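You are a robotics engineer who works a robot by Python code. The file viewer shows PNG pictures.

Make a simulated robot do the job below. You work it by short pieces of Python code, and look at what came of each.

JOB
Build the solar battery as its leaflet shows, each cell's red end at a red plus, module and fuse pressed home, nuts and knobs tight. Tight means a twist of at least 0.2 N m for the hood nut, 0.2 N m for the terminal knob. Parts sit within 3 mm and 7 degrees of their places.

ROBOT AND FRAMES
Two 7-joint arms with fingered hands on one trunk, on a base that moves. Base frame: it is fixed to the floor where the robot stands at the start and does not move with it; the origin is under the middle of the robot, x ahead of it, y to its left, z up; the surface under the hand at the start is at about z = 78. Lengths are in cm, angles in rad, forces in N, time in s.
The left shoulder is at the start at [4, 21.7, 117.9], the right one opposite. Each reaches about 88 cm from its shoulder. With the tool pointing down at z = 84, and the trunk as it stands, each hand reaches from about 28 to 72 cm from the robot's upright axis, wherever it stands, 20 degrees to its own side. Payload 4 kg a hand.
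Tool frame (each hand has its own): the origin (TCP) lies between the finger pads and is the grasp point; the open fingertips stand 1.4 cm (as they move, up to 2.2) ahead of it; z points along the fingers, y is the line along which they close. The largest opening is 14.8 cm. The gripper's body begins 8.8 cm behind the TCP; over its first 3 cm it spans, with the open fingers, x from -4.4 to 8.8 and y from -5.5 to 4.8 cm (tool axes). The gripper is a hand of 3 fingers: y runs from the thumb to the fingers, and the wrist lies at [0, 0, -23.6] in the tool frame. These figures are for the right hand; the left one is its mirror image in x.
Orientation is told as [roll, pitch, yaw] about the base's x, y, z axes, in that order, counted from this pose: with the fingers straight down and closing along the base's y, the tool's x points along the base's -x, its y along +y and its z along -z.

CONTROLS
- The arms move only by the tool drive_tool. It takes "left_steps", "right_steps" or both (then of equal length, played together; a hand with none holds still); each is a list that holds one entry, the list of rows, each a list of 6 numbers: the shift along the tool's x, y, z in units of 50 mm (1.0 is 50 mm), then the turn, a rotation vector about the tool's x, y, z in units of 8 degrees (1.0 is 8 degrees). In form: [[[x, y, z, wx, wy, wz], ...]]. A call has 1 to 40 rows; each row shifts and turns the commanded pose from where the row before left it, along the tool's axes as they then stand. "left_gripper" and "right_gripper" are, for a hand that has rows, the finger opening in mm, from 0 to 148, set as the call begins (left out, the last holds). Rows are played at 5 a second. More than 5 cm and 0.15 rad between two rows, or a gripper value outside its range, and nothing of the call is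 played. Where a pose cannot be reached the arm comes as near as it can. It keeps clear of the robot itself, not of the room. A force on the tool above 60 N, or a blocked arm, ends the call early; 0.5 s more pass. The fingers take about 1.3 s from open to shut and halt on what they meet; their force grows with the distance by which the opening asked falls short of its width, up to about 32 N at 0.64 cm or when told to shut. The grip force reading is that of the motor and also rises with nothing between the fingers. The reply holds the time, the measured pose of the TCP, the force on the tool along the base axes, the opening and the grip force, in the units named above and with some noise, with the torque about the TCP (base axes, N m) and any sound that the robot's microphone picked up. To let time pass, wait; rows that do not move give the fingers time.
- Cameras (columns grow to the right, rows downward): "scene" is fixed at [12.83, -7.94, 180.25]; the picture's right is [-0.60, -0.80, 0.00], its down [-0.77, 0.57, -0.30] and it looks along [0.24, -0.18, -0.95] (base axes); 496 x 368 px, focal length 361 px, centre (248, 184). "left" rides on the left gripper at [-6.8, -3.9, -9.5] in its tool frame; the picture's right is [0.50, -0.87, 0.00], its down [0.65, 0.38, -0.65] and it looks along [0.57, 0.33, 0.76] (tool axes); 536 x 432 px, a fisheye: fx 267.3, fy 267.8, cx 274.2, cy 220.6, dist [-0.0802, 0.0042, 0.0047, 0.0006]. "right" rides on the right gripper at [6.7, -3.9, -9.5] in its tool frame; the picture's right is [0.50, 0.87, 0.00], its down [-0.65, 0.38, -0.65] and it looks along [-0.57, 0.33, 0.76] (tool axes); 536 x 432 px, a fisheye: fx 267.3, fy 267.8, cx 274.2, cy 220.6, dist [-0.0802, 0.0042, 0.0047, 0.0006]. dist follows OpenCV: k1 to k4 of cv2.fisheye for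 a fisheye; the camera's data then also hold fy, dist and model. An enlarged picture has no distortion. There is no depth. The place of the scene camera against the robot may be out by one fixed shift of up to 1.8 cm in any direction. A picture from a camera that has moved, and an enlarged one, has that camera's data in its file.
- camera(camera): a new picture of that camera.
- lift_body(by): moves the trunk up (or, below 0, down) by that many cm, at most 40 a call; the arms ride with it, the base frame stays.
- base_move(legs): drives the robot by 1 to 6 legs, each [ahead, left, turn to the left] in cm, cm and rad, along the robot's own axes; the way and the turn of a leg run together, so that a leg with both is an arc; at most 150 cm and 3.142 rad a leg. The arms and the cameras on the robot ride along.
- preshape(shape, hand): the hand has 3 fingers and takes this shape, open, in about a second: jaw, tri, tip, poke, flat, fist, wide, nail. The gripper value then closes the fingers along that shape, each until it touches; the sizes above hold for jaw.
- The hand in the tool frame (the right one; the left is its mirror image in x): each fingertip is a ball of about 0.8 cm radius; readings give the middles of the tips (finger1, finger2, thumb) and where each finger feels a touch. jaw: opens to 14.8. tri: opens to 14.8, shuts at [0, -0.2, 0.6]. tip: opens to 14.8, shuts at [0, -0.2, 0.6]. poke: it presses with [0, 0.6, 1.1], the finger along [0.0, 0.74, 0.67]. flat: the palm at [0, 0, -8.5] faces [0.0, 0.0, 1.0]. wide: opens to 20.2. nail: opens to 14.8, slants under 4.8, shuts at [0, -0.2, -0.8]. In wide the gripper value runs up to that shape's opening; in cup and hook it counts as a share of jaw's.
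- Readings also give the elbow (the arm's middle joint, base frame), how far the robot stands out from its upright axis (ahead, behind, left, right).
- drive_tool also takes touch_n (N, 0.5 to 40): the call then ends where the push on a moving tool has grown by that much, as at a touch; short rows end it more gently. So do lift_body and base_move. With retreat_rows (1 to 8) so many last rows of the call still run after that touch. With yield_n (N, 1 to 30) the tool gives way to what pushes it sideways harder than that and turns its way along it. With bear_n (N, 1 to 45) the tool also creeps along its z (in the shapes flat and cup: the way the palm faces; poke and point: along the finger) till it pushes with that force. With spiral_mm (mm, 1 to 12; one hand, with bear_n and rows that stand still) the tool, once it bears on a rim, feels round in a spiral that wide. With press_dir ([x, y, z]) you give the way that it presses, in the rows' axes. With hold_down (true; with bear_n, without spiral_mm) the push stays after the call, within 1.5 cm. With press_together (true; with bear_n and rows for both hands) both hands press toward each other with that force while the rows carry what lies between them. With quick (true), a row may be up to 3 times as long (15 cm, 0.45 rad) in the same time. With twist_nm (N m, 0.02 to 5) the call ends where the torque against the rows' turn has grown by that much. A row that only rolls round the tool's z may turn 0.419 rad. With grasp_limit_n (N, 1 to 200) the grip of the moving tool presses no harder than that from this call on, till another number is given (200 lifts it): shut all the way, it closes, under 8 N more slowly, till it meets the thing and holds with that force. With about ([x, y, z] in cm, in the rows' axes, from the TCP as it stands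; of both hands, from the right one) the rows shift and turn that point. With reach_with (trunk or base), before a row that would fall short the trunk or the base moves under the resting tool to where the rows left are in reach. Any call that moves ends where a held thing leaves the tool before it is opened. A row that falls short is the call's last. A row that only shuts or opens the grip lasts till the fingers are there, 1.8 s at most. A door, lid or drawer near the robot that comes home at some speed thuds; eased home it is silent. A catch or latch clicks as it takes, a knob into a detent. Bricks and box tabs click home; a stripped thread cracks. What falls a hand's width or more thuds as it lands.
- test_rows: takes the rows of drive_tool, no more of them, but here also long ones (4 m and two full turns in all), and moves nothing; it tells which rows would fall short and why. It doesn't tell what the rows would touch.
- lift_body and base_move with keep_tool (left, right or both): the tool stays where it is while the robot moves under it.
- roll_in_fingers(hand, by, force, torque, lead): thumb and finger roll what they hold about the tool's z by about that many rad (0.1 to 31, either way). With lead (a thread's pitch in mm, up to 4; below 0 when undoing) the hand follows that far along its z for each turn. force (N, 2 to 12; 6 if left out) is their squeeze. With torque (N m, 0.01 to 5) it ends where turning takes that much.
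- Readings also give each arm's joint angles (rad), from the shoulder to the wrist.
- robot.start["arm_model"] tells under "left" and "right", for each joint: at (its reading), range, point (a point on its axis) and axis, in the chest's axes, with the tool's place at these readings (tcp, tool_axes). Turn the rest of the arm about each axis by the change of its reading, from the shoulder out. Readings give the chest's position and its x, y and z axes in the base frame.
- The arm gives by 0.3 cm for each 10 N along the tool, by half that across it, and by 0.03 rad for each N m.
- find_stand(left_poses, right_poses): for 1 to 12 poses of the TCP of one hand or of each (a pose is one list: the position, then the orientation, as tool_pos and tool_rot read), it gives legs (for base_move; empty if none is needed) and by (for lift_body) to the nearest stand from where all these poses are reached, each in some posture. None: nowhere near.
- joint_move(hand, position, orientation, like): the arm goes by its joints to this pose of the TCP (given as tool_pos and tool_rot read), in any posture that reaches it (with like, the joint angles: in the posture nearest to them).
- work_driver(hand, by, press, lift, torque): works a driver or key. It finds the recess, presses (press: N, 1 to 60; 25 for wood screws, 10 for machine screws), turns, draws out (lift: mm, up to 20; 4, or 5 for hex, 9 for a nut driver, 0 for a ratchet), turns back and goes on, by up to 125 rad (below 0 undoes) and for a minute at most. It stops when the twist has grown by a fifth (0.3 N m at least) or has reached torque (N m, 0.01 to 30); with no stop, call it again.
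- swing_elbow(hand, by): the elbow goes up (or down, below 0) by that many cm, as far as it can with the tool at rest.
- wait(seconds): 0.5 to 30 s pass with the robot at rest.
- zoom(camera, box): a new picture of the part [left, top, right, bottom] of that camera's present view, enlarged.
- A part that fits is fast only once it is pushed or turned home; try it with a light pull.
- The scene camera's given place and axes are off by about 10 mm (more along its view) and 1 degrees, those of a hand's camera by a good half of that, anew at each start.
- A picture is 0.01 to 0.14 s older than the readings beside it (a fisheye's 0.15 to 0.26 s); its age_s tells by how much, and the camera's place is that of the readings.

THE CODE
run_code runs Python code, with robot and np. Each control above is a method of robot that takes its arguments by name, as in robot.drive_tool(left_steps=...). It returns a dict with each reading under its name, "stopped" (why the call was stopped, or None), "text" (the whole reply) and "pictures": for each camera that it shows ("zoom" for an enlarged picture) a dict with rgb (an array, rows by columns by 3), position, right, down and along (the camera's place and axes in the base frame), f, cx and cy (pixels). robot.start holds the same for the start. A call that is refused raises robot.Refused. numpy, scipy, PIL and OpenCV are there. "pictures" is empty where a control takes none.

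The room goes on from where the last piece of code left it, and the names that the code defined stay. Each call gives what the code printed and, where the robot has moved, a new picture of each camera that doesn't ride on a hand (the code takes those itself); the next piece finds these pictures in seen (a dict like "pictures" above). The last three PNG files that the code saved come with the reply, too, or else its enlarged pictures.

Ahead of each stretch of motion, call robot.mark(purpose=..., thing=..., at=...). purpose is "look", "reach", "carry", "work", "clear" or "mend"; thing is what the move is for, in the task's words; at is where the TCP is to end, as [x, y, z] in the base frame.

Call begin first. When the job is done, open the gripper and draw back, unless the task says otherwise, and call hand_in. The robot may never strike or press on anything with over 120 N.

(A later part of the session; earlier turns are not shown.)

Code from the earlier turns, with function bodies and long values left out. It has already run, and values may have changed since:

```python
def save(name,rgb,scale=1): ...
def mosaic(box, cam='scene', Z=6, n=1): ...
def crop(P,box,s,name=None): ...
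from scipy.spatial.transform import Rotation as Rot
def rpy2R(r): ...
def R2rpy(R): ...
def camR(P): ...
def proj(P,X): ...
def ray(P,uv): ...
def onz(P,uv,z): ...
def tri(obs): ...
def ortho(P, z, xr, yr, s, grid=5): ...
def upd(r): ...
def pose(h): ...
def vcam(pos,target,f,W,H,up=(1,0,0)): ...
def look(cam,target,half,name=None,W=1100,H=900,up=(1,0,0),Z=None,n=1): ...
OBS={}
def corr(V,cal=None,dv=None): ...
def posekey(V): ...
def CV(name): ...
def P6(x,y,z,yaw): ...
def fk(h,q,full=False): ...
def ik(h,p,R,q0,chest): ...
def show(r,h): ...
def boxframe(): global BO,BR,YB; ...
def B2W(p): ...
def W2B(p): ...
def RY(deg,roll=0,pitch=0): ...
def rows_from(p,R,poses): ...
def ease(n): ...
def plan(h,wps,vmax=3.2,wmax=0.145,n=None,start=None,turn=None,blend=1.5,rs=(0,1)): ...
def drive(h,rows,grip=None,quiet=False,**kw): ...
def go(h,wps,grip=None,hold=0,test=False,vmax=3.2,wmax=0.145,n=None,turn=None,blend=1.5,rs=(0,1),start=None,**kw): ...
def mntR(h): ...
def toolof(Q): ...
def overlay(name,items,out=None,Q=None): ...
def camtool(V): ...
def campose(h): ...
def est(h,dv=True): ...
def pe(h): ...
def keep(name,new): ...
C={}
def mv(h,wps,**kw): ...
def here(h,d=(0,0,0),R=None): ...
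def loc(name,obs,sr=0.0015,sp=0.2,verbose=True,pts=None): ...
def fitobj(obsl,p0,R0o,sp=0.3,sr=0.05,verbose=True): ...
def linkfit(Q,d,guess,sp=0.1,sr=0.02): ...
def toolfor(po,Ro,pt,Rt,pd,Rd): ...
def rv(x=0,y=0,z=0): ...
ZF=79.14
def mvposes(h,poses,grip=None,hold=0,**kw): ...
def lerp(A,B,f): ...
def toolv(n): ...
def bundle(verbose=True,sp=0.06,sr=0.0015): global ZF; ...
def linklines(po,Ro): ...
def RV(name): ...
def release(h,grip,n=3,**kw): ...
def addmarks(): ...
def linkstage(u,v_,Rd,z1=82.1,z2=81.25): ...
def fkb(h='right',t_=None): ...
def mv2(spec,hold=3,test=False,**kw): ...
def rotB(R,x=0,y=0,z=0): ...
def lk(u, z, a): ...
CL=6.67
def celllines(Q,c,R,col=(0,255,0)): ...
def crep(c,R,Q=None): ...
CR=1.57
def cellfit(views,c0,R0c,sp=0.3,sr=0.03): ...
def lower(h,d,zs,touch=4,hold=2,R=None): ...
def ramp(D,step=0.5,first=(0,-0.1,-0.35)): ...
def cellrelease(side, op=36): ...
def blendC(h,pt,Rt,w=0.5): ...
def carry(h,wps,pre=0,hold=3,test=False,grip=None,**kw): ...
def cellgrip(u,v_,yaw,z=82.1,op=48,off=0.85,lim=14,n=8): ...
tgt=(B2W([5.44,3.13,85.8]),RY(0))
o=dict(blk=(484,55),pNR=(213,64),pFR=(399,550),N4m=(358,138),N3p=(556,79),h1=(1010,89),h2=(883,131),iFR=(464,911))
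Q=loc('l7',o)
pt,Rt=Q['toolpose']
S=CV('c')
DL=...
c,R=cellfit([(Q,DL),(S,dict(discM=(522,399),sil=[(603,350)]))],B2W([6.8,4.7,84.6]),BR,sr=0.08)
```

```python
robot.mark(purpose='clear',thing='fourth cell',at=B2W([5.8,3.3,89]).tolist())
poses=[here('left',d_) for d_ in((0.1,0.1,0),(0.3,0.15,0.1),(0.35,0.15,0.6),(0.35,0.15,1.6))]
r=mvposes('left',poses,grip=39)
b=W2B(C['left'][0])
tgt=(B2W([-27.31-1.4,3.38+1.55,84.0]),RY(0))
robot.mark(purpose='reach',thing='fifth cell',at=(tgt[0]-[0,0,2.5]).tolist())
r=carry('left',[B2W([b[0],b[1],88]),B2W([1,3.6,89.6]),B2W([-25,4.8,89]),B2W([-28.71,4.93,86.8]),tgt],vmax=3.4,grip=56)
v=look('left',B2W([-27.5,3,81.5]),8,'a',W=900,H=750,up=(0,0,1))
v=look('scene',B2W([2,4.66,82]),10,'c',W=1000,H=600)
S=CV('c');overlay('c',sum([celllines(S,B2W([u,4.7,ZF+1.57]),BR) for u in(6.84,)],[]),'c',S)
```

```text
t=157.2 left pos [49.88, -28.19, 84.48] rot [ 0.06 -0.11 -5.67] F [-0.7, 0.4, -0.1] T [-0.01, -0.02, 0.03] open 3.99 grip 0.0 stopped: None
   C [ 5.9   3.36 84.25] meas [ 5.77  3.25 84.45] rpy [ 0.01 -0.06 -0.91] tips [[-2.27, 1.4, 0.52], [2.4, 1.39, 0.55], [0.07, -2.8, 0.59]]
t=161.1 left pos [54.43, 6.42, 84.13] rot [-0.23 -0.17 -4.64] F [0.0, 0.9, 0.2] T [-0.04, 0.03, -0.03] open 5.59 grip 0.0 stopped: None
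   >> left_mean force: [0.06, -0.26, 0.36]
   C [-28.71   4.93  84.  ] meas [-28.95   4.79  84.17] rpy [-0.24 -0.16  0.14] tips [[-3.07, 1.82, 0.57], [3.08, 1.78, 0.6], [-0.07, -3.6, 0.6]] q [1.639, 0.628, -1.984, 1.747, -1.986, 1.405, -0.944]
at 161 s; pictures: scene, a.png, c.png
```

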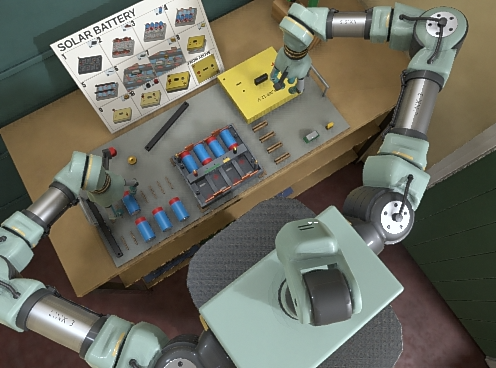

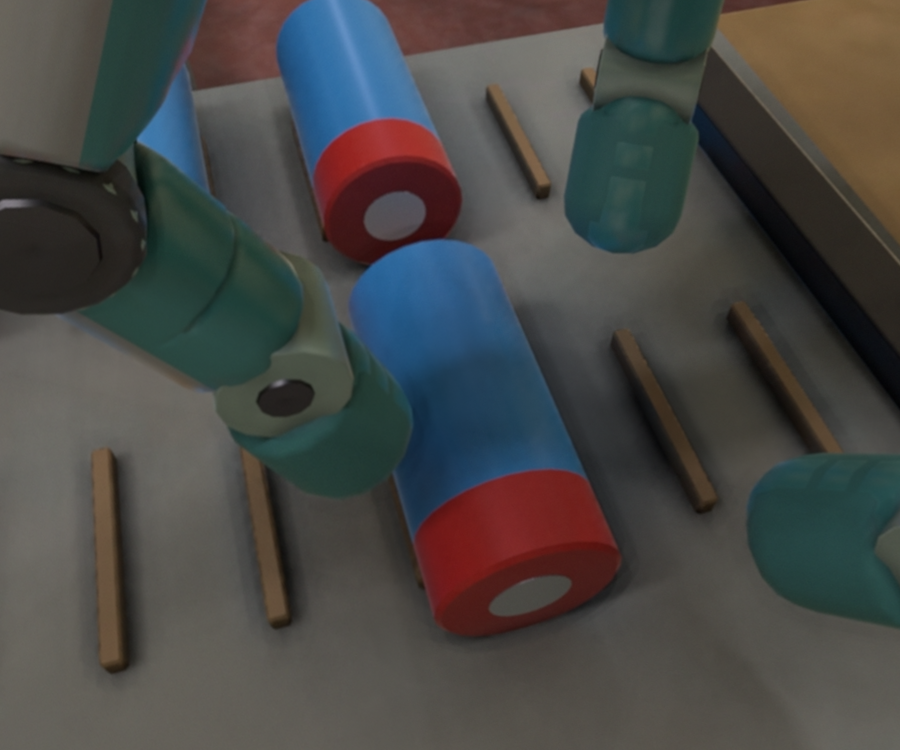

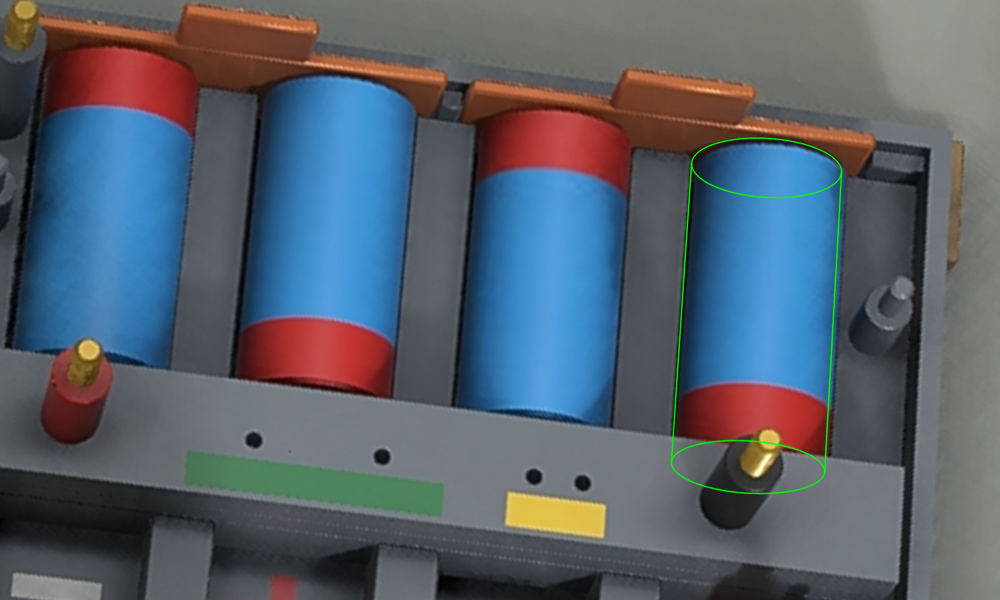

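```python
Q=loc('a',dict(f2r=(530,595),n2r=(395,215)));pt,Rt=Q['toolpose']
blendC('left',pt,Rt)
r=cellgrip(-27.31,4.85,0,z=81.5,op=None,off=1.4,lim=18)
tgt=(B2W([5.3,-3.23,85.9]),RY(0))
robot.mark(purpose='carry',thing='fifth cell',at=B2W([5.44,-3.2,82.5]).tolist())
if not r['stopped'] and r['left_finger_force']>12:
    r=carry('left',[B2W([-28.7,4.85,86.5]),B2W([-22,3,90.6]),B2W([2,-2.9,90.6]),B2W([5.3,-3.23,89.3]),tgt])
    v=look('left',B2W([6.84,-4.2,83]),7.5,'a',W=1100,H=950,up=(0,0,1))
    v=look('scene',B2W([5,-4.66,83]),8,'c',W=800,H=600)
```

```text
loc a d [-0.074 -0.003  0.071] [0.001 0.004 0.012] res {'f2r': [0.3, -0.1], 'n2r': [-0.3, 0.0]} 
  tool box [-28.9    4.69  84.26] rpy [-0.24 -0.14  0.18]
   chain now [-28.81   4.81  84.13]
t=163.2 left pos [54.37, 6.21, 81.52] rot [-0.23 -0.17 -4.64] F [0.4, -0.2, -1.2] T [-0.01, -0.03, -0.01] open 5.59 grip 0.0 stopped: None
   C [-28.71   4.85  81.5 ] meas [-28.77   4.85  81.52] rpy [-0.2  -0.19  0.13] tips [[-3.07, 1.82, 0.57], [3.08, 1.78, 0.6], [-0.07, -3.6, 0.6]] q [1.585, 0.613, -1.99, 1.714, -2.012, 1.365, -0.929]
t=166.7 left pos [54.37, 6.24, 81.5] rot [-0.23 -0.17 -4.64] F [1.4, 1.3, 1.1] T [0.05, -0.03, -0.01] open 3.09 grip 18.0 stopped: None
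   >> left_mean force: [-0.24, 0.87, 0.2]
   >> left_touch: [-, [0.12, 0.28, 0.49], [-0.01, -3.06, 0.69]]
   >> right_mean force: [-0.02, -0.04, 0.15]
   C [-28.71   4.85  81.5 ] meas [-28.79   4.85  81.5 ] rpy [-0.2  -0.21  0.13] tips [[-0.75, 0.55, 0.28], [0.41, 0.59, 0.47], [-0.07, -3.6, 0.6]]
t=170.8 left pos [43.54, -27.2, 85.91] rot [ 0.11 -0.23 -4.58] F [0.7, -0.2, -1.9] T [0.02, -0.01, -0.02] open 3.02 grip 18.2 stopped: None
   >> left_mean force: [-0.38, 0.17, -1.61]
   >> left_touch: [-, [0.35, 0.18, 0.62], [0.0, -3.07, 0.67]]
   C [ 5.3  -3.23 85.9 ] meas [ 5.36 -3.39 85.85] rpy [ 0.1  -0.24  0.13] tips [[-0.44, 0.52, 0.26], [0.51, 0.51, 0.61], [0.07, -3.47, 0.59]] q [1.574, -0.169, -1.834, 1.56, -2.03, 1.555, -0.382]
at 171 s; pictures: scene, a.png, c.png
```

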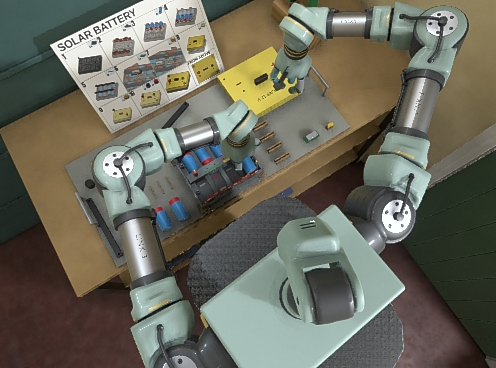

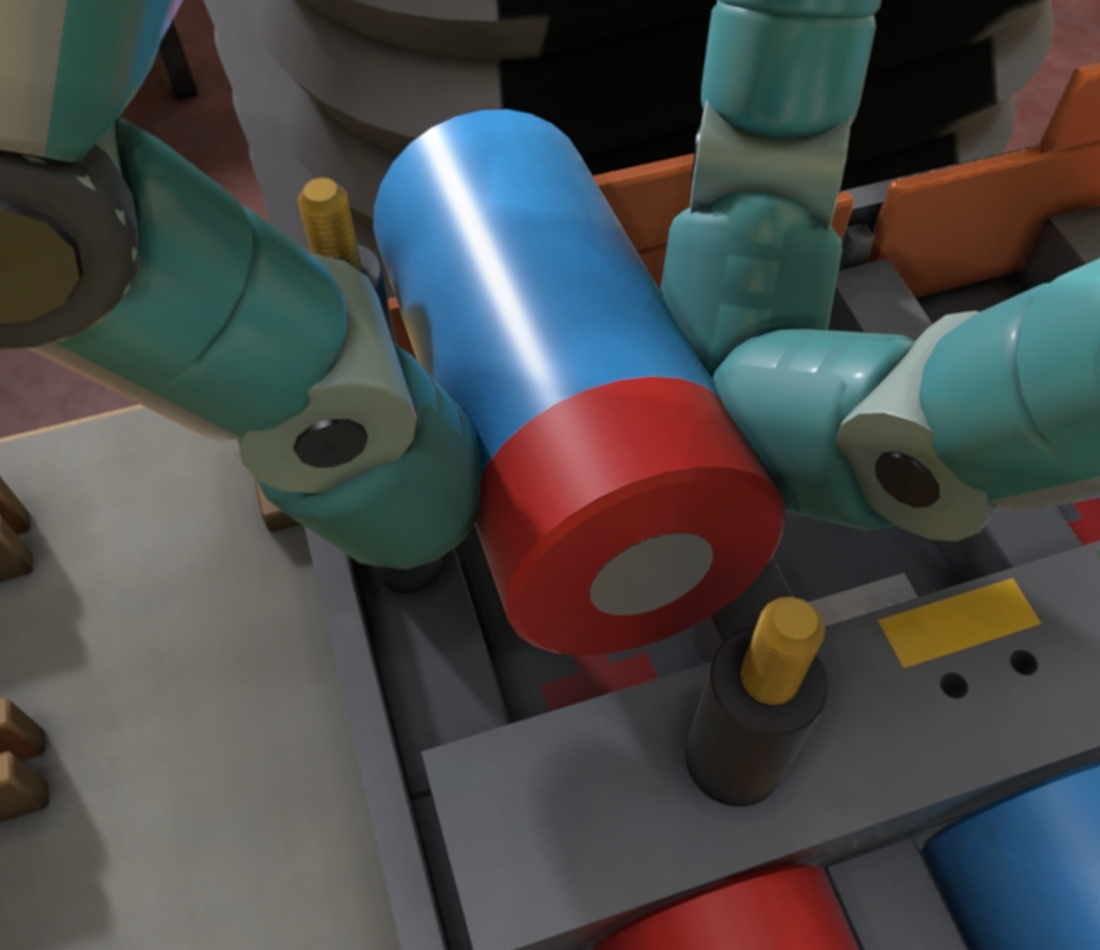

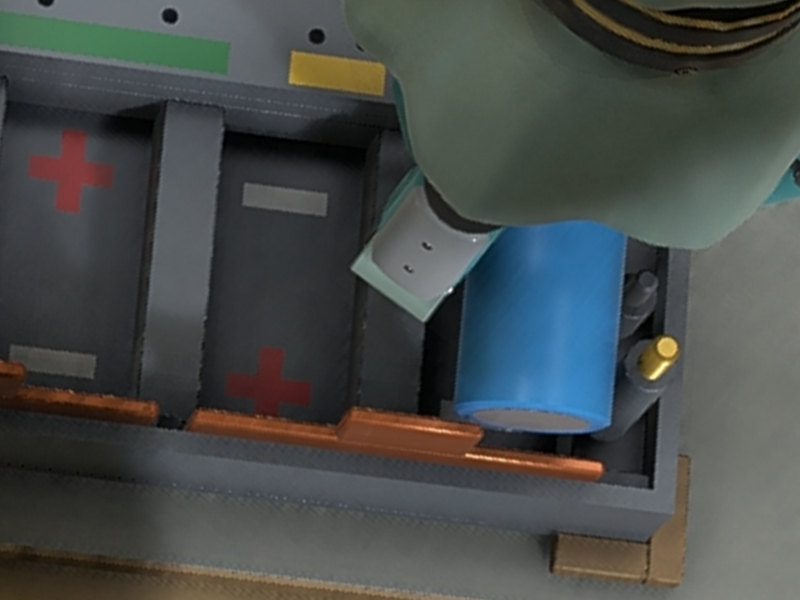

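```python
keep('a','l8')
o=dict(blk=(795,618),gNR=(320,190),f1=(1023,662),f2=(953,685),spNR=(420,751),yFL=(1040,623),yNR=(879,619));OBS['l8']=o
Q=loc('l8',o);pt,Rt=Q['toolpose'];S=CV('c')
DL=dict(discP=(652,574),sil=[(585,165),(630,240),(690,345),(400,300),(430,365)],rimM=[(495,110),(430,130),(385,180)])
c,R=cellfit([(Q,DL),(S,dict(discM=(532,419),sil=[(462,330),(458,385),(624,260),(614,380)]))],B2W([6.8,-4.7,84.6]),BR,sr=0.1);crep(c,R,Q)
print('link',W2B(onz(S,[(197,411),(600,466)],82.62)))
for s_ in(1,-1): print(W2B(c+s_*R[:,1]*CL/2-R[:,2]*CR),W2B(c+s_*R[:,1]*CL/2+R[:,2]*CR))
```

```text
loc l8 d [0.076 0.137 0.116] [0.042 0.005 0.041] res {'blk': [-1.5, 2.3], 'gNR': [0.5, -0.8], 'f1': [0.3, -1.1], 'f2': [0.1, -1.0], 'spNR': [1.6, 4.4], 'yFL': [1.7, -0.0], 'yNR': [-4.4, -1.4]} 
  tool box [ 5.21 -3.4  85.94] rpy [ 0.12 -0.25  0.14]
cell res [ 0.    0.01 -0.01 -0.04 -0.11  0.   -0.01 -0.02 -0.02 -0.03 -0.03 -0.04  0.03  0.01 -0.   -0.02]
cell at [ 6.87 -4.79 84.79] yaw 0.60 pitch(far end up) 5.28 in tool [ 1.4  -1.66  1.14]
link [[ 0.409 -8.31  82.62 ]
 [ 8.766 -8.413 82.62 ]]
[ 6.839 -1.324 83.538] [ 6.841 -1.613 86.664]
[ 6.909 -7.965 82.924] [ 6.91  -8.254 86.051]
at 171 s; pictures: none, as the robot has not moved
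```

```python
def cellplace(c,R,pt,Rt,u,v_,pitch=0,zend=None,touch=4):
    C['left']=(pt,Rt);z0=W2B(c)[2];zend=ZF+1.57-0.08 if zend is None else zend
    Rd=rv(pitch,0,0)
    # keep the roll about the cell's own axis
    a=R[:,1];b_=Rd[:,1];w=np.cross(a,b_);Rd=Rot.from_rotvec(w/np.linalg.norm(w)*np.arcsin(np.linalg.norm(w))).as_matrix()@R
    G=lambda z:(B2W([u,v_,z]),Rd)
    seq=[lerp((c,R),G(z0),0.6)]+[G(z0+z_) for z_ in ramp(z0-zend)]
    return mvposes('left',[toolfor(c,R,pt,Rt,*g) for g in seq],hold=2,touch_n=touch)
r=cellplace(c,R,pt,Rt,6.8,-4.73,pitch=1.2)
v=look('scene',B2W([5,-4.66,82]),8,'c',W=800,H=600)
```

```text
t=172.8 left pos [43.56, -27.25, 84.89] rot [-0.06  3.95 -5.33] F [-1.6, -0.1, -1.8] T [0.01, 0.03, -0.01] open 3.0 grip 18.2 stopped: stopped in row 8 (left hand): the force on the tool changed by as much as was asked; the commanded pose now lies on the row's line, as far along as the tool got
   >> left_touch: [-, [0.4, 0.2, 0.68], [-0.01, -3.05, 0.68]]
   C [ 5.43 -3.14 84.71] meas [ 5.43 -3.14 84.71] rpy [-0.07  3.9  -0.57] tips [[-0.44, 0.6, 0.32], [0.71, 0.46, 0.58], [-0.01, -3.46, 0.43]]
at 173 s; pictures: scene, c.png
```

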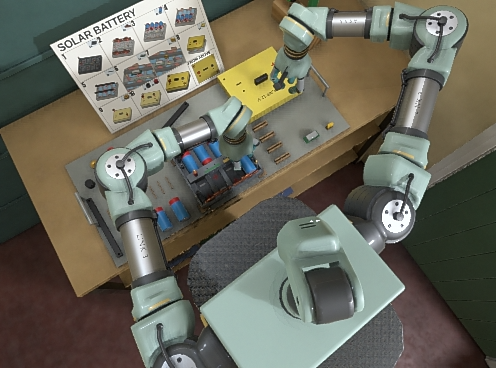

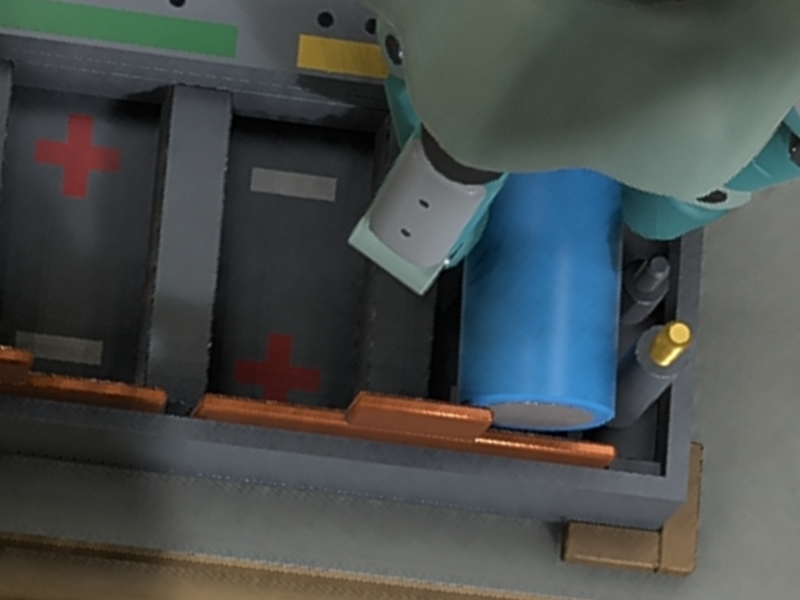

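```python
keep('c','s20')
v=look('left',B2W([6.84,-4.2,83]),7.5,'a',W=1100,H=950,up=(0,0,1))
```

```text
at 173 s; pictures: a.png
```

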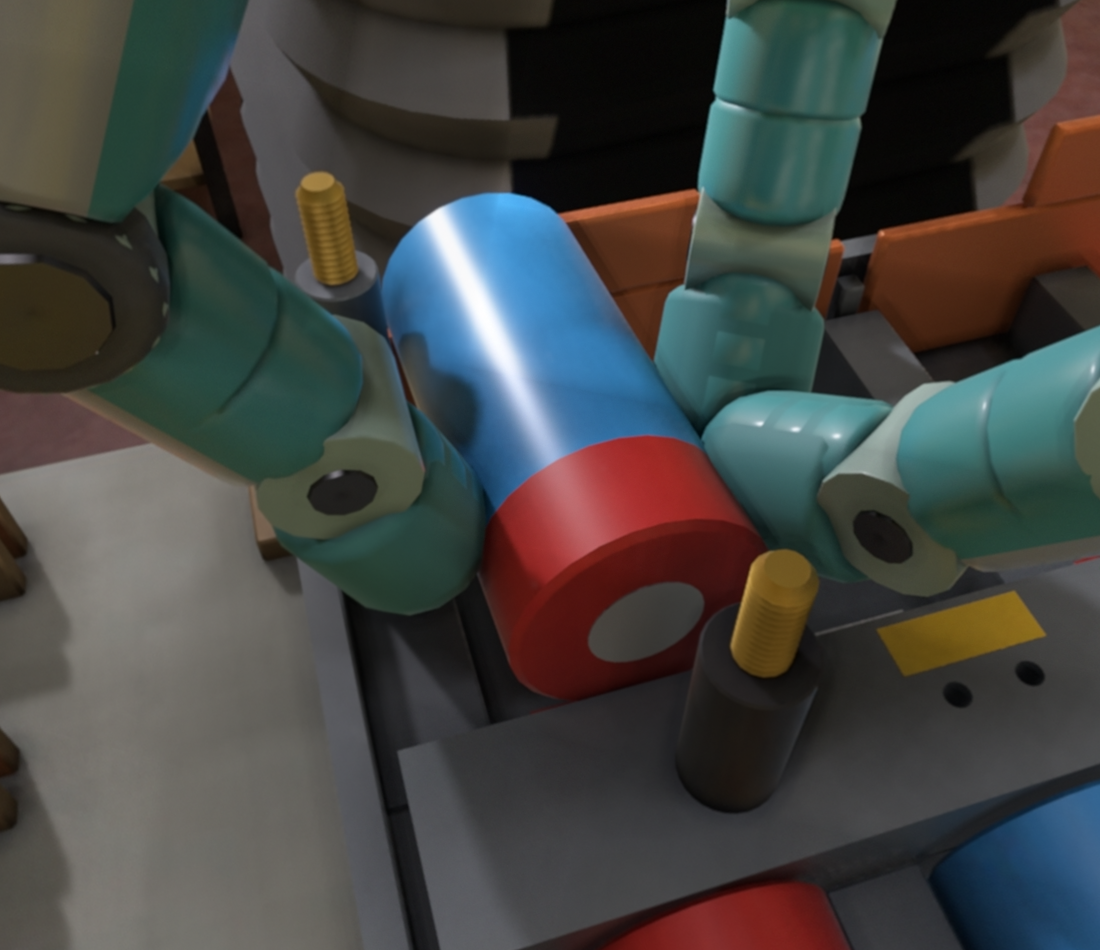

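```python
o=dict(blk=(788,568),gNR=(317,182),f1=(1030,673),f2=(957,694),spNR=(397,751),yFL=(1046,635),yNR=(877,629))
Q=loc('a',o);pt,Rt=Q['toolpose'];S=CV('s20')
DL=dict(discP=(646,622),sil=[(575,235),(615,300),(680,408),(398,360),(410,392)],rimM=[(495,193),(435,212),(392,260)])
c,R=cellfit([(Q,DL),(S,dict(discM=(538,413),sil=[(463,310),(459,380),(623,240),(617,370)]))],B2W([6.8,-4.7,83.6]),BR,sr=0.1);crep(c,R,Q)
for s_ in(1,-1): print(W2B(c+s_*R[:,1]*CL/2-R[:,2]*CR),W2B(c+s_*R[:,1]*CL/2+R[:,2]*CR))
```

```text
loc a d [-0.024  0.305  0.057] [0.053 0.011 0.035] res {'blk': [-1.7, 3.3], 'gNR': [0.9, -0.6], 'f1': [0.2, -1.3], 'f2': [0.4, -0.4], 'spNR': [1.0, 4.8], 'yFL': [1.6, -0.3], 'yNR': [-3.7, -2.8]} 
  tool box [ 5.13 -3.17 84.7 ] rpy [-0.03  3.86 -0.51]
cell res [ 0.04  0.03  0.    0.01  0.01 -0.01 -0.01 -0.01 -0.03 -0.04 -0.01  0.01  0.02  0.01 -0.03 -0.04]
cell at [ 6.86 -4.66 83.71] yaw 2.03 pitch(far end up) 2.71 in tool [ 1.4  -1.74  1.09]
[ 6.737 -1.257 82.302] [ 6.74  -1.405 85.439]
[ 6.973 -7.915 81.988] [ 6.976 -8.063 85.124]
at 173 s; pictures: none, as the robot has not moved
```

```python
r=cellplace(c,R,pt,Rt,6.82,-4.79,pitch=2.0,touch=5)
v=look('scene',B2W([5,-4.66,82]),8,'c',W=800,H=600)
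```

```text
t=175.3 left pos [43.53, -27.08, 82.73] rot [-0.06  4.58 -7.1 ] F [0.8, -1.3, -1.9] T [0.01, -0.08, 0.04] open 3.01 grip 18.1 stopped: stopped in row 10 (left hand): the force on the tool changed by as much as was asked; the commanded pose now lies on the row's line, as far along as the tool got
   >> left_touch: [-, [0.46, 0.34, 0.58], [0.03, -2.98, 0.53]]
   C [ 5.33 -3.26 82.71] meas [ 5.33 -3.26 82.71] rpy [-0.09  4.59 -2.33] tips [[-0.26, 0.64, 0.17], [0.77, 0.63, 0.76], [-0.01, -3.46, 0.43]]
at 175 s; pictures: scene, c.png
```

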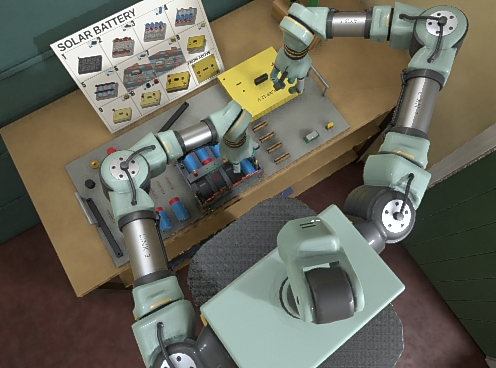

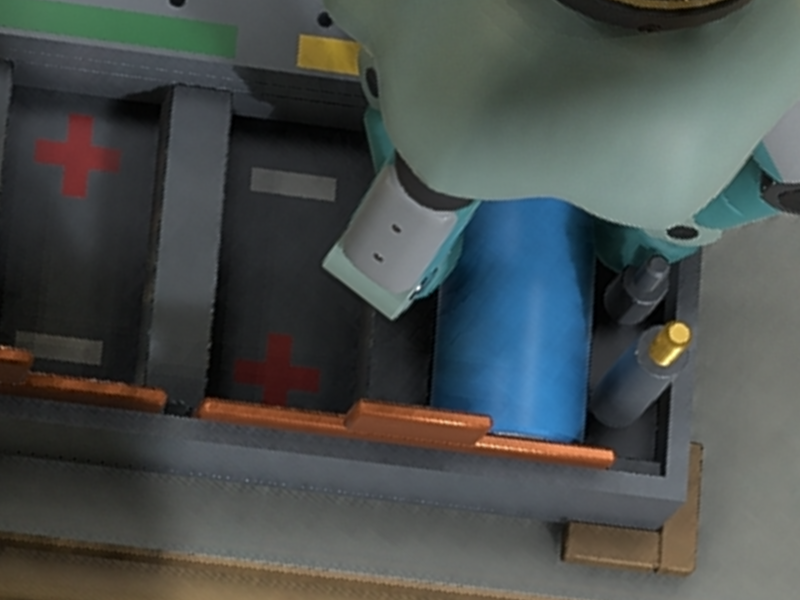

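```python
robot.mark(purpose='clear',thing='fifth cell',at=B2W([5.7,-3.4,89]).tolist())
poses=[here('left',d_) for d_ in((0.1,-0.05,0),(0.35,-0.1,0.1),(0.4,-0.1,0.6),(0.4,-0.1,1.6))]
r=mvposes('left',poses,grip=40)
b=W2B(C['left'][0])
tgt=(B2W([-27.31-1.4,-5.75-1.45,84.0]),RY(0))
robot.mark(purpose='reach',thing='sixth cell',at=(tgt[0]-[0,0,2.5]).tolist())
r=carry('left',[B2W([b[0],b[1],88]),B2W([1,-4,89.6]),B2W([-25,-7,89]),B2W([-28.71,-7.2,86.8]),tgt],vmax=3.4,grip=56,rs=(0.12,0.6))
v=look('left',B2W([-27,-5,81.5]),8,'a',W=900,H=750,up=(0,0,1))
v=look('scene',B2W([5,-4.66,82]),8,'c',W=800,H=600)
S=CV('c');overlay('c',sum([celllines(S,B2W([u,-4.7,ZF+1.57]),BR) for u in(6.84,)],[]),'c',S)
```

```text
t=176.7 left pos [43.5, -27.63, 84.27] rot [-0.17  4.58 -7.1 ] F [-0.3, 0.6, -0.2] T [0.0, 0.0, -0.05] open 4.79 grip 0.1 stopped: None
   C [ 5.73 -3.36 84.31] meas [ 5.7  -3.3  84.24] rpy [-0.18  4.58 -2.34] tips [[-2.11, 1.28, 0.44], [2.13, 1.3, 0.62], [-0.08, -3.52, 0.43]]
t=180.9 left pos [42.46, 7.09, 84.0] rot [-0.06 -0.06 -4.81] F [0.7, -0.3, 0.0] T [0.03, -0.02, -0.03] open 5.55 grip 0.2 stopped: None
   >> left_mean force: [0.0, -0.05, -0.27]
   C [-28.71  -7.2   84.  ] meas [-28.76  -7.21  83.84] rpy [-0.05 -0.04 -0.09] tips [[-3.11, 1.81, 0.65], [3.11, 1.78, 0.7], [-0.02, -3.63, 0.6]] q [1.653, 0.768, -2.056, 2.215, -2.197, 1.414, -0.586]
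at 181 s; pictures: scene, a.png, c.png
```

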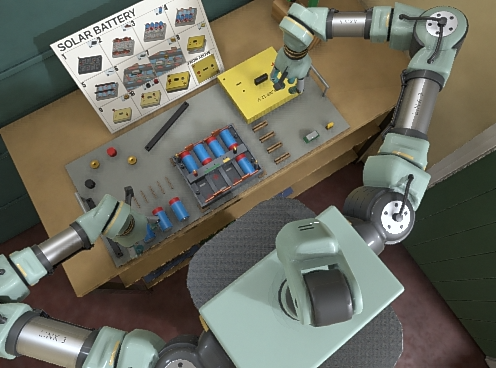

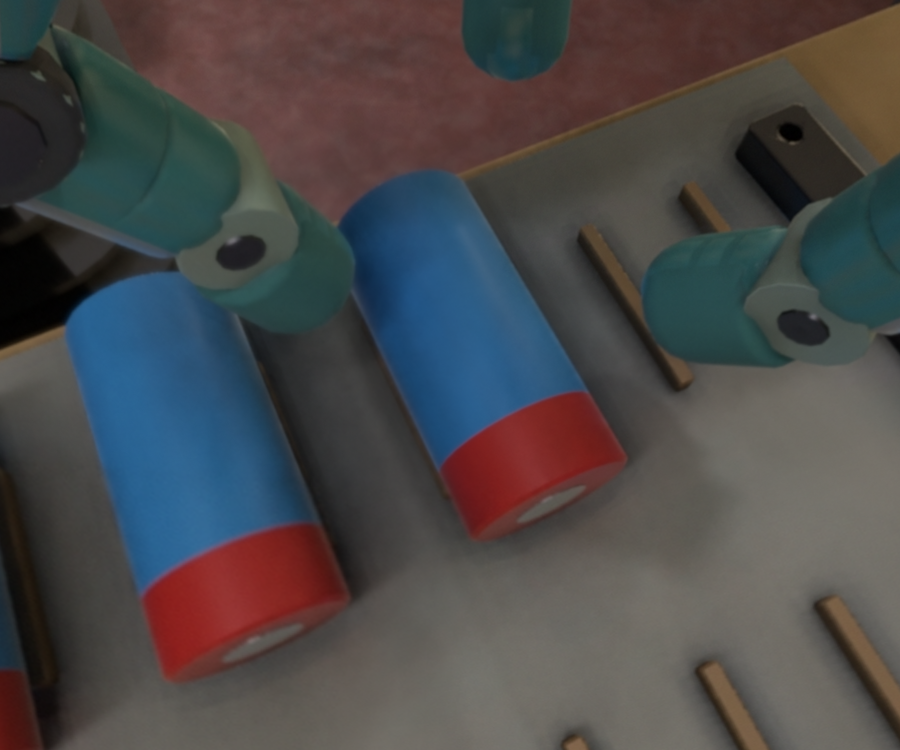

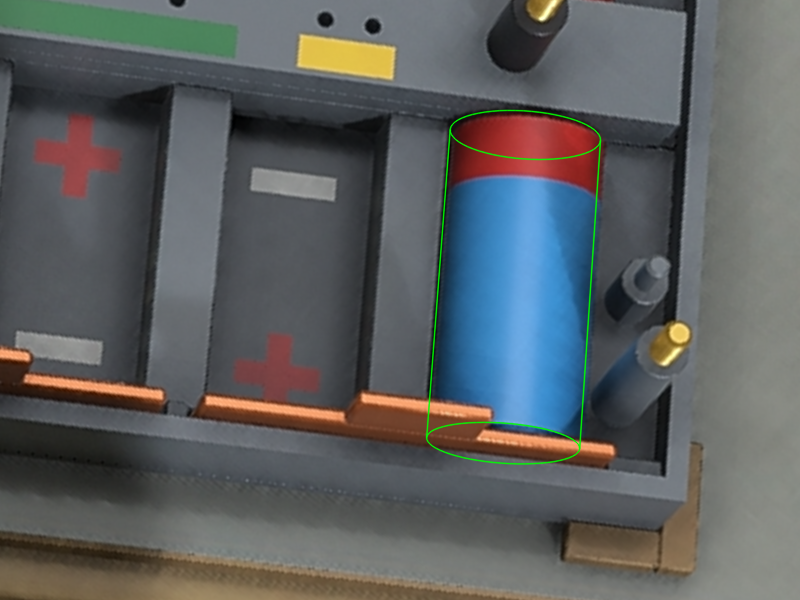

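```python
Q=loc('a',dict(n2r=(552,503),n3r=(263,642),barN=(790,132)));pt,Rt=Q['toolpose']
blendC('left',pt,Rt)
r=cellgrip(-27.31,-7.2,0,z=81.5,op=None,off=1.4,lim=18)
tgt=(B2W([-5.3,-3.25,85.8]),rotB(RY(180),x=-3.5))
robot.mark(purpose='carry',thing='sixth cell',at=B2W([-5.3,-3.25,82.5]).tolist())
if not r['stopped'] and r['left_finger_force']>12:
    r=carry('left',[B2W([-28.7,-7.2,86.5]),B2W([-23,-6.5,90.6]),B2W([-8,-3.8,90.6]),B2W([-5.3,-3.25,89.3]),tgt],turn=np.pi,rs=(0.12,0.86))
    v=look('left',B2W([-6.84,-4.2,83]),7.5,'a',W=1100,H=950,up=(0,0,1))
    v=look('scene',B2W([-5,-4.66,83]),8,'c',W=800,H=600)
```

```text
loc a d [ 0.083 -0.065  0.313] [ 0.025  0.007 -0.027] res {'n2r': [-1.5, 0.3], 'n3r': [0.4, -0.0], 'barN': [0.9, -0.3]} 
  tool box [-28.73  -7.15  84.08] rpy [-0.01 -0.01 -0.14]
   chain now [-28.72  -7.18  84.04]
t=183.0 left pos [42.32, 7.19, 81.42] rot [-0.06 -0.06 -4.81] F [-0.3, -0.1, 0.5] T [0.01, 0.01, 0.02] open 5.6 grip 0.1 stopped: None
   C [-28.71  -7.2   81.5 ] meas [-28.89  -7.3   81.41] rpy [-0.04 -0.09 -0.04] tips [[-3.11, 1.81, 0.65], [3.11, 1.78, 0.7], [-0.05, -3.72, 0.66]] q [1.593, 0.759, -2.072, 2.187, -2.25, 1.381, -0.569]
t=186.2 left pos [42.3, 7.17, 81.38] rot [ 0.   -0.11 -4.87] F [-0.3, -0.3, -0.3] T [0.01, -0.02, -0.01] open 3.23 grip 17.6 stopped: None
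   >> left_mean force: [0.07, 0.15, 0.01]
   >> left_touch: [[-0.12, 0.29, 0.39], [0.58, 0.31, 0.37], [-0.13, -3.03, 0.53]]
   >> right_mean force: [-0.11, 0.06, 0.12]
   C [-28.71  -7.2   81.5 ] meas [-28.87  -7.32  81.37] rpy [-0.   -0.11 -0.1 ] tips [[-0.31, 0.71, 0.44], [0.87, 0.62, 0.27], [0.01, -3.56, 0.61]]
t=192.5 left pos [44.29, -16.46, 85.75] rot [ -0.17  -3.44 175.44] F [-0.5, 0.5, -1.6] T [-0.04, -0.01, 0.03] open 3.29 grip 17.4 stopped: None
   >> left_mean force: [0.06, -0.3, -1.28]
   >> left_touch: [[-0.32, 0.15, 0.49], [0.64, -0.04, 0.41], [0.07, -3.23, 0.58]]
   C [-5.3  -3.25 85.8 ] meas [-5.34 -3.46 85.69] rpy [ -0.17  -3.51 180.12] tips [[-0.33, 0.44, 0.52], [0.73, 0.34, 0.22], [-0.01, -3.76, 0.59]] q [1.271, 0.147, -1.47, 1.794, -2.503, 2.087, 2.4]
at 193 s; pictures: scene, a.png, c.png
```

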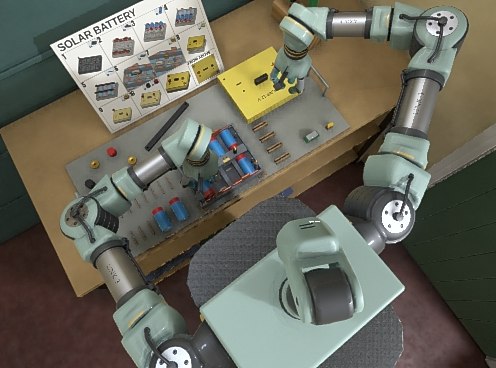

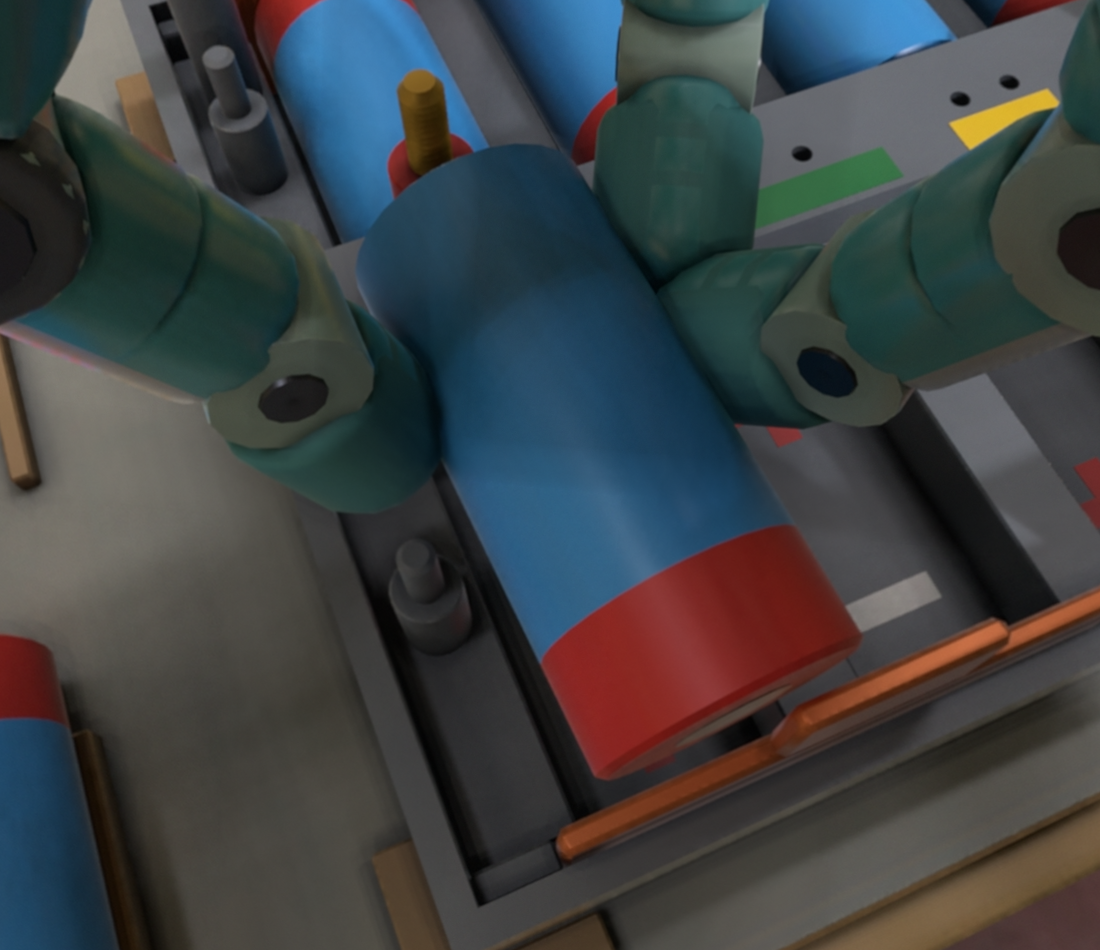

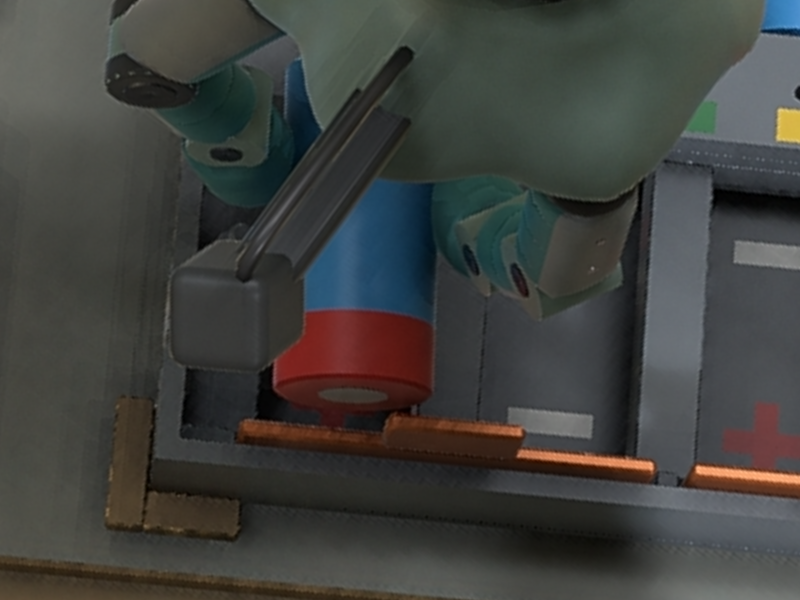

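```python
keep('a','l9')
o=dict(red=(419,82),pFL=(218,54),pNL=(415,556),h2=(802,153),f1=(960,98),f2=(1009,82),iNL=(479,907),grNR=(902,176));OBS['l9']=o
Q=loc('l9',o);pt,Rt=Q['toolpose'];S=CV('c')
DL=dict(discM=(730,718),sil=[(450,480),(510,590),(575,720),(590,185),(650,275),(760,470),(830,585)],rimP=[(520,144),(440,168),(370,228)])
c,R=cellfit([(Q,DL),(S,dict(discM=(353,395),sil=[(435,270),(433,360),(274,375),(285,85)]))],B2W([-6.8,-4.7,84.6]),BR,sr=0.1);crep(c,R,Q)
print('link',W2B(onz(S,[(241,424),(651,463)],82.62)),W2B(onz(Q,[(568,838)],82.62)))
for s_ in(1,-1): print(W2B(c+s_*R[:,1]*CL/2-R[:,2]*CR),W2B(c+s_*R[:,1]*CL/2+R[:,2]*CR))
```

```text
loc l9 d [ 0.083 -0.095  0.114] [-0.059  0.021  0.082] res {'red': [-0.4, 0.6], 'pFL': [-0.8, 1.9], 'pNL': [0.8, -0.8], 'h2': [-0.2, -0.5], 'f1': [-0.5, 0.4], 'f2': [-0.4, -0.3], 'iNL': [-0.1, -0.0], 'grNR': [2.7, -1.4]} 
  tool box [-5.23 -3.41 85.78] rpy [ -0.11  -3.61 180.13]
cell res [ 0.04 -0.03 -0.04 -0.01  0.05 -0.01  0.01  0.01  0.01 -0.    0.03 -0.03 -0.01  0.    0.01  0.01 -0.01  0.02]
cell at [-6.95 -4.76 84.95] yaw 3.00 pitch(far end up) 5.46 in tool [-1.29 -1.73  0.91]
link [[-8.866 -8.313 82.62 ]
 [-0.489 -8.292 82.62 ]] [[-8.773 -8.332 82.62 ]]
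[-7.129 -1.296 83.709] [-7.121 -1.595 86.834]
[-6.782 -7.927 83.074] [-6.774 -8.226 86.2  ]
at 193 s; pictures: none, as the robot has not moved
```

```python
r=cellplace(c,R,pt,Rt,-6.86,-4.73,pitch=1.0,touch=4.5)
v=look('left',B2W([-6.84,-4.2,82.5]),7.5,'a',W=1000,H=850,up=(0,0,1))
```

```text
t=194.5 left pos [44.53, -16.65, 84.71] rot [  0.23  -7.79 172.63] F [0.0, -0.9, -1.4] T [-0.01, 0.02, 0.0] open 3.37 grip 17.4 stopped: stopped in row 8 (left hand): the force on the tool changed by as much as was asked; the commanded pose now lies on the row's line, as far along as the tool got
   >> left_touch: [[-0.34, -0.01, 0.46], [0.48, 0.02, 0.33], [-0.06, -3.39, 0.57]]
   C [-5.16 -3.2  84.59] meas [-5.16 -3.2  84.59] rpy [  0.22  -7.83 177.34] tips [[-0.33, 0.44, 0.52], [0.63, 0.42, 0.18], [-0.01, -3.76, 0.59]]
at 195 s; pictures: scene, a.png
```

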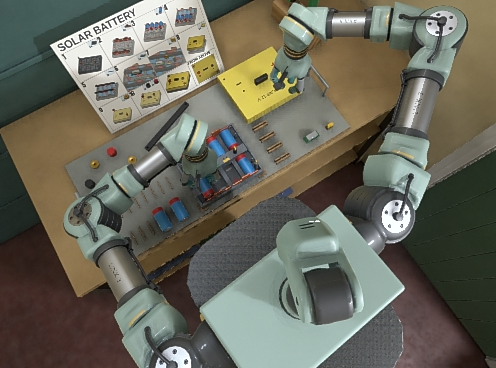

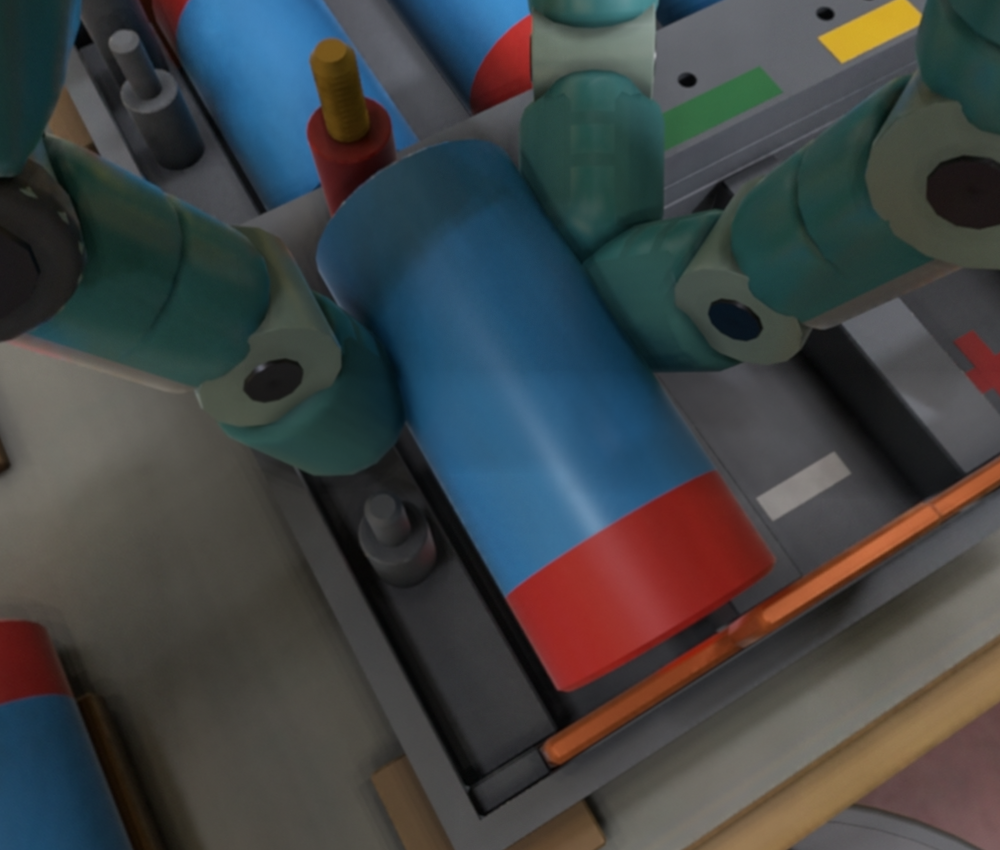

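```python
o=dict(red=(333,51),pFL=(123,41),pNL=(381,507),h2=(687,79),f1=(825,13),iNL=(481,817),N2m=(803,486))
Q=loc('a',o);pt,Rt=Q['toolpose']
DL=dict(sil=[(425,460),(480,550),(540,650),(530,185),(585,262),(680,410),(745,515)],rimP=[(465,140),(400,158),(330,222)],rimM=[(620,667),(690,624),(745,590)])
v=look('scene',B2W([-5,-4.66,83]),8,'c',W=800,H=600)
c,R=cellfit([(Q,DL)],B2W([-6.8,-4.7,83.7]),rv(3,0,0),sr=0.1);crep(c,R,Q)
for s_ in(1,-1): print(W2B(c+s_*R[:,1]*CL/2-R[:,2]*CR),W2B(c+s_*R[:,1]*CL/2+R[:,2]*CR))
S=CV('c');overlay('c',celllines(S,c,R),'c',S)
```

```text
loc a d [ 0.016 -0.121  0.207] [-0.005 -0.021  0.048] res {'red': [-1.8, 1.0], 'pFL': [0.3, -0.9], 'pNL': [2.9, -0.8], 'h2': [0.1, -0.1], 'f1': [-0.6, -0.0], 'iNL': [0.6, 1.6], 'N2m': [-0.4, -0.5]} 
  tool box [-5.02 -3.2  84.75] rpy [  0.2   -7.84 177.35]
cell res [ 0.04  0.   -0.02 -0.01  0.04  0.02 -0.03  0.01 -0.01  0.01  0.   -0.01 -0.  ]
cell at [-6.87 -4.57 83.99] yaw -0.09 pitch(far end up) 6.45 in tool [-1.33 -1.78  0.94]
[-6.861 -1.08  82.804] [-6.861 -1.433 85.924]
[-6.871 -7.708 82.054] [-6.871 -8.061 85.174]
at 195 s; pictures: c.png
```

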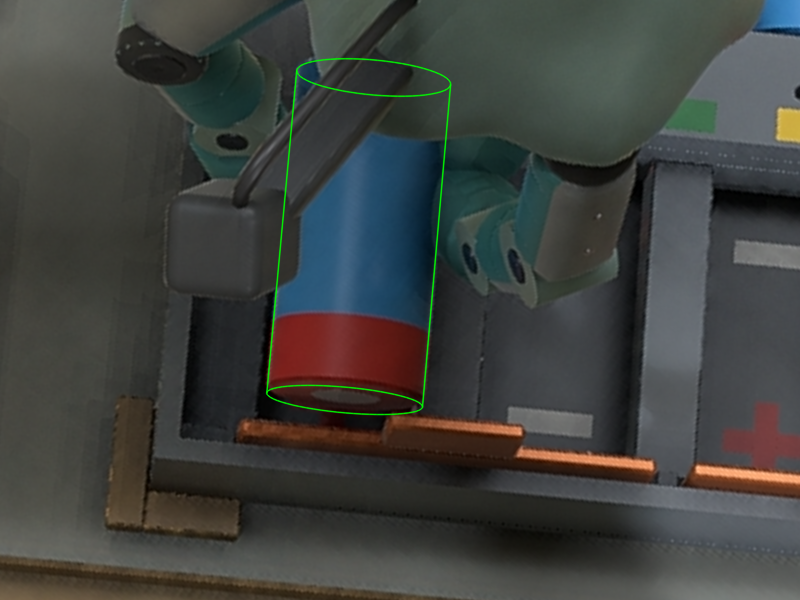

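```python
robot.mark(purpose='mend',thing='sixth cell',at=B2W([-5.1,-3.4,82.6]).tolist())
C['left']=(pt,Rt)
Rd=rotB(R,x=-2.5)
G=lambda v_,z:(B2W([-6.86,v_,z]),Rd)
seq=[lerp((c,R),G(-4.72,84.3),0.7),G(-4.79,84.28),G(-4.8,84.25)]+[G(-4.8,z) for z in(84.1,83.8,83.4,82.9,82.4,81.9,81.4,81.1)]
r=mvposes('left',[toolfor(c,R,pt,Rt,*g) for g in seq],hold=2,touch_n=5)
v=look('scene',B2W([-5,-4.66,83]),8,'c',W=800,H=600)
```

```text
t=197.2 left pos [44.25, -16.7, 82.92] rot [  0.17 -10.54 172.4 ] F [-1.7, 0.6, -0.9] T [-0.02, 0.01, 0.04] open 3.3 grip 17.5 stopped: stopped in row 11 (left hand): the force on the tool changed by as much as was asked; the commanded pose now lies on the row's line, as far along as the tool got
   >> left_touch: [[-0.3, 0.06, 0.49], [0.57, 0.05, 0.29], [-0.02, -3.36, 0.6]]
   C [-5.13 -3.35 82.94] meas [-5.13 -3.35 82.94] rpy [  0.21 -10.53 177.11] tips [[-0.51, 0.42, 0.62], [0.59, 0.44, 0.09], [-0.01, -3.76, 0.59]]
at 197 s; pictures: scene, c.png
```

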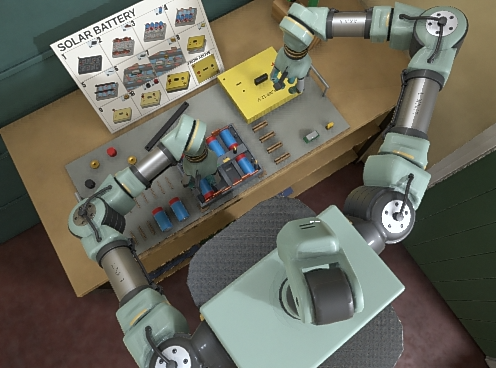

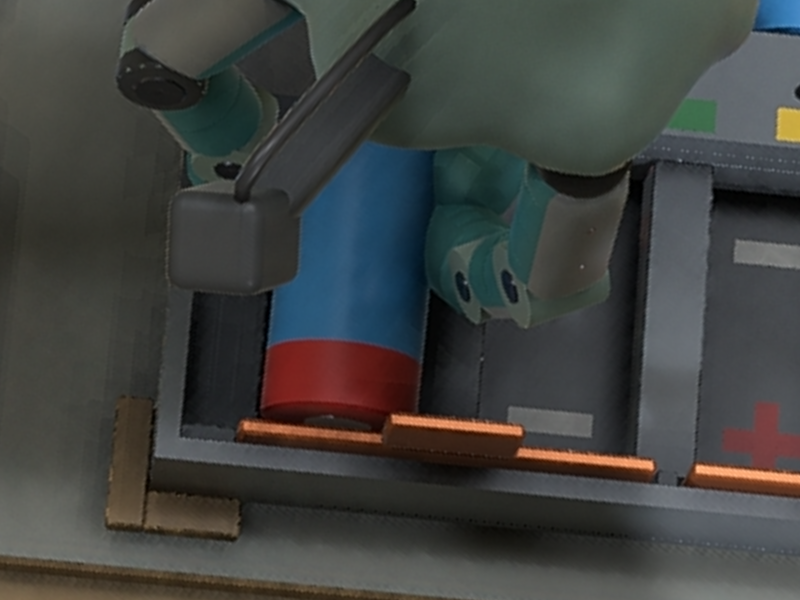

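```python
robot.mark(purpose='clear',thing='sixth cell',at=B2W([-5.5,-3.5,89]).tolist())
poses=[here('left',d_) for d_ in((-0.1,-0.08,0.02),(-0.35,-0.15,0.15),(-0.4,-0.15,0.7),(-0.4,-0.15,1.7))]
r=mvposes('left',poses,grip=44)
b=W2B(C['left'][0])
tgt=(B2W([-16.39+1.3,-5.75,84.0]),RY(180))
robot.mark(purpose='reach',thing='seventh cell',at=(tgt[0]-[0,0,2.3]).tolist())
r=carry('left',[B2W([b[0],b[1]-0.2,88]),B2W([-8,-4.8,89]),B2W([-14,-5.75,88.3]),B2W([-15.09,-5.75,86.5]),tgt],vmax=2.8,grip=54,rs=(0.1,0.6))
v=look('left',B2W([-17,-5,81.5]),8,'a',W=900,H=750,up=(0,0,1))
v=look('scene',B2W([-4,-4.66,82]),8,'c',W=800,H=600)
S=CV('c');overlay('c',sum([celllines(S,B2W([u,-4.7,ZF+1.57]),BR) for u in(-6.84,)],[]),'c',S)
```

```text
t=198.5 left pos [44.1, -16.18, 84.74] rot [  0.17 -10.66 172.4 ] F [0.5, -0.1, 0.6] T [0.0, -0.02, 0.03] open 4.98 grip 0.1 stopped: None
   C [-5.53 -3.5  84.64] meas [-5.64 -3.69 84.72] rpy [  0.18 -10.64 177.11] tips [[-2.25, 1.31, 0.62], [2.3, 1.38, 0.48], [-0.07, -3.82, 0.55]]
t=201.1 left pos [42.76, -6.48, 83.77] rot [ -0.11  -0.06 175.38] F [-0.4, 0.2, 0.0] T [0.03, 0.03, -0.01] open 5.41 grip 0.1 stopped: None
   >> left_mean force: [0.11, -0.08, -0.28]
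   C [-15.09  -5.75  84.  ] meas [-15.2   -5.72  83.81] rpy [ -0.13  -0.04 180.08] tips [[-3.04, 1.83, 0.6], [2.96, 1.62, 0.57], [0.03, -3.6, 0.61]] q [1.229, 0.428, -1.501, 2.08, -2.564, 2.035, 2.431]
at 201 s; pictures: scene, a.png, c.png
```

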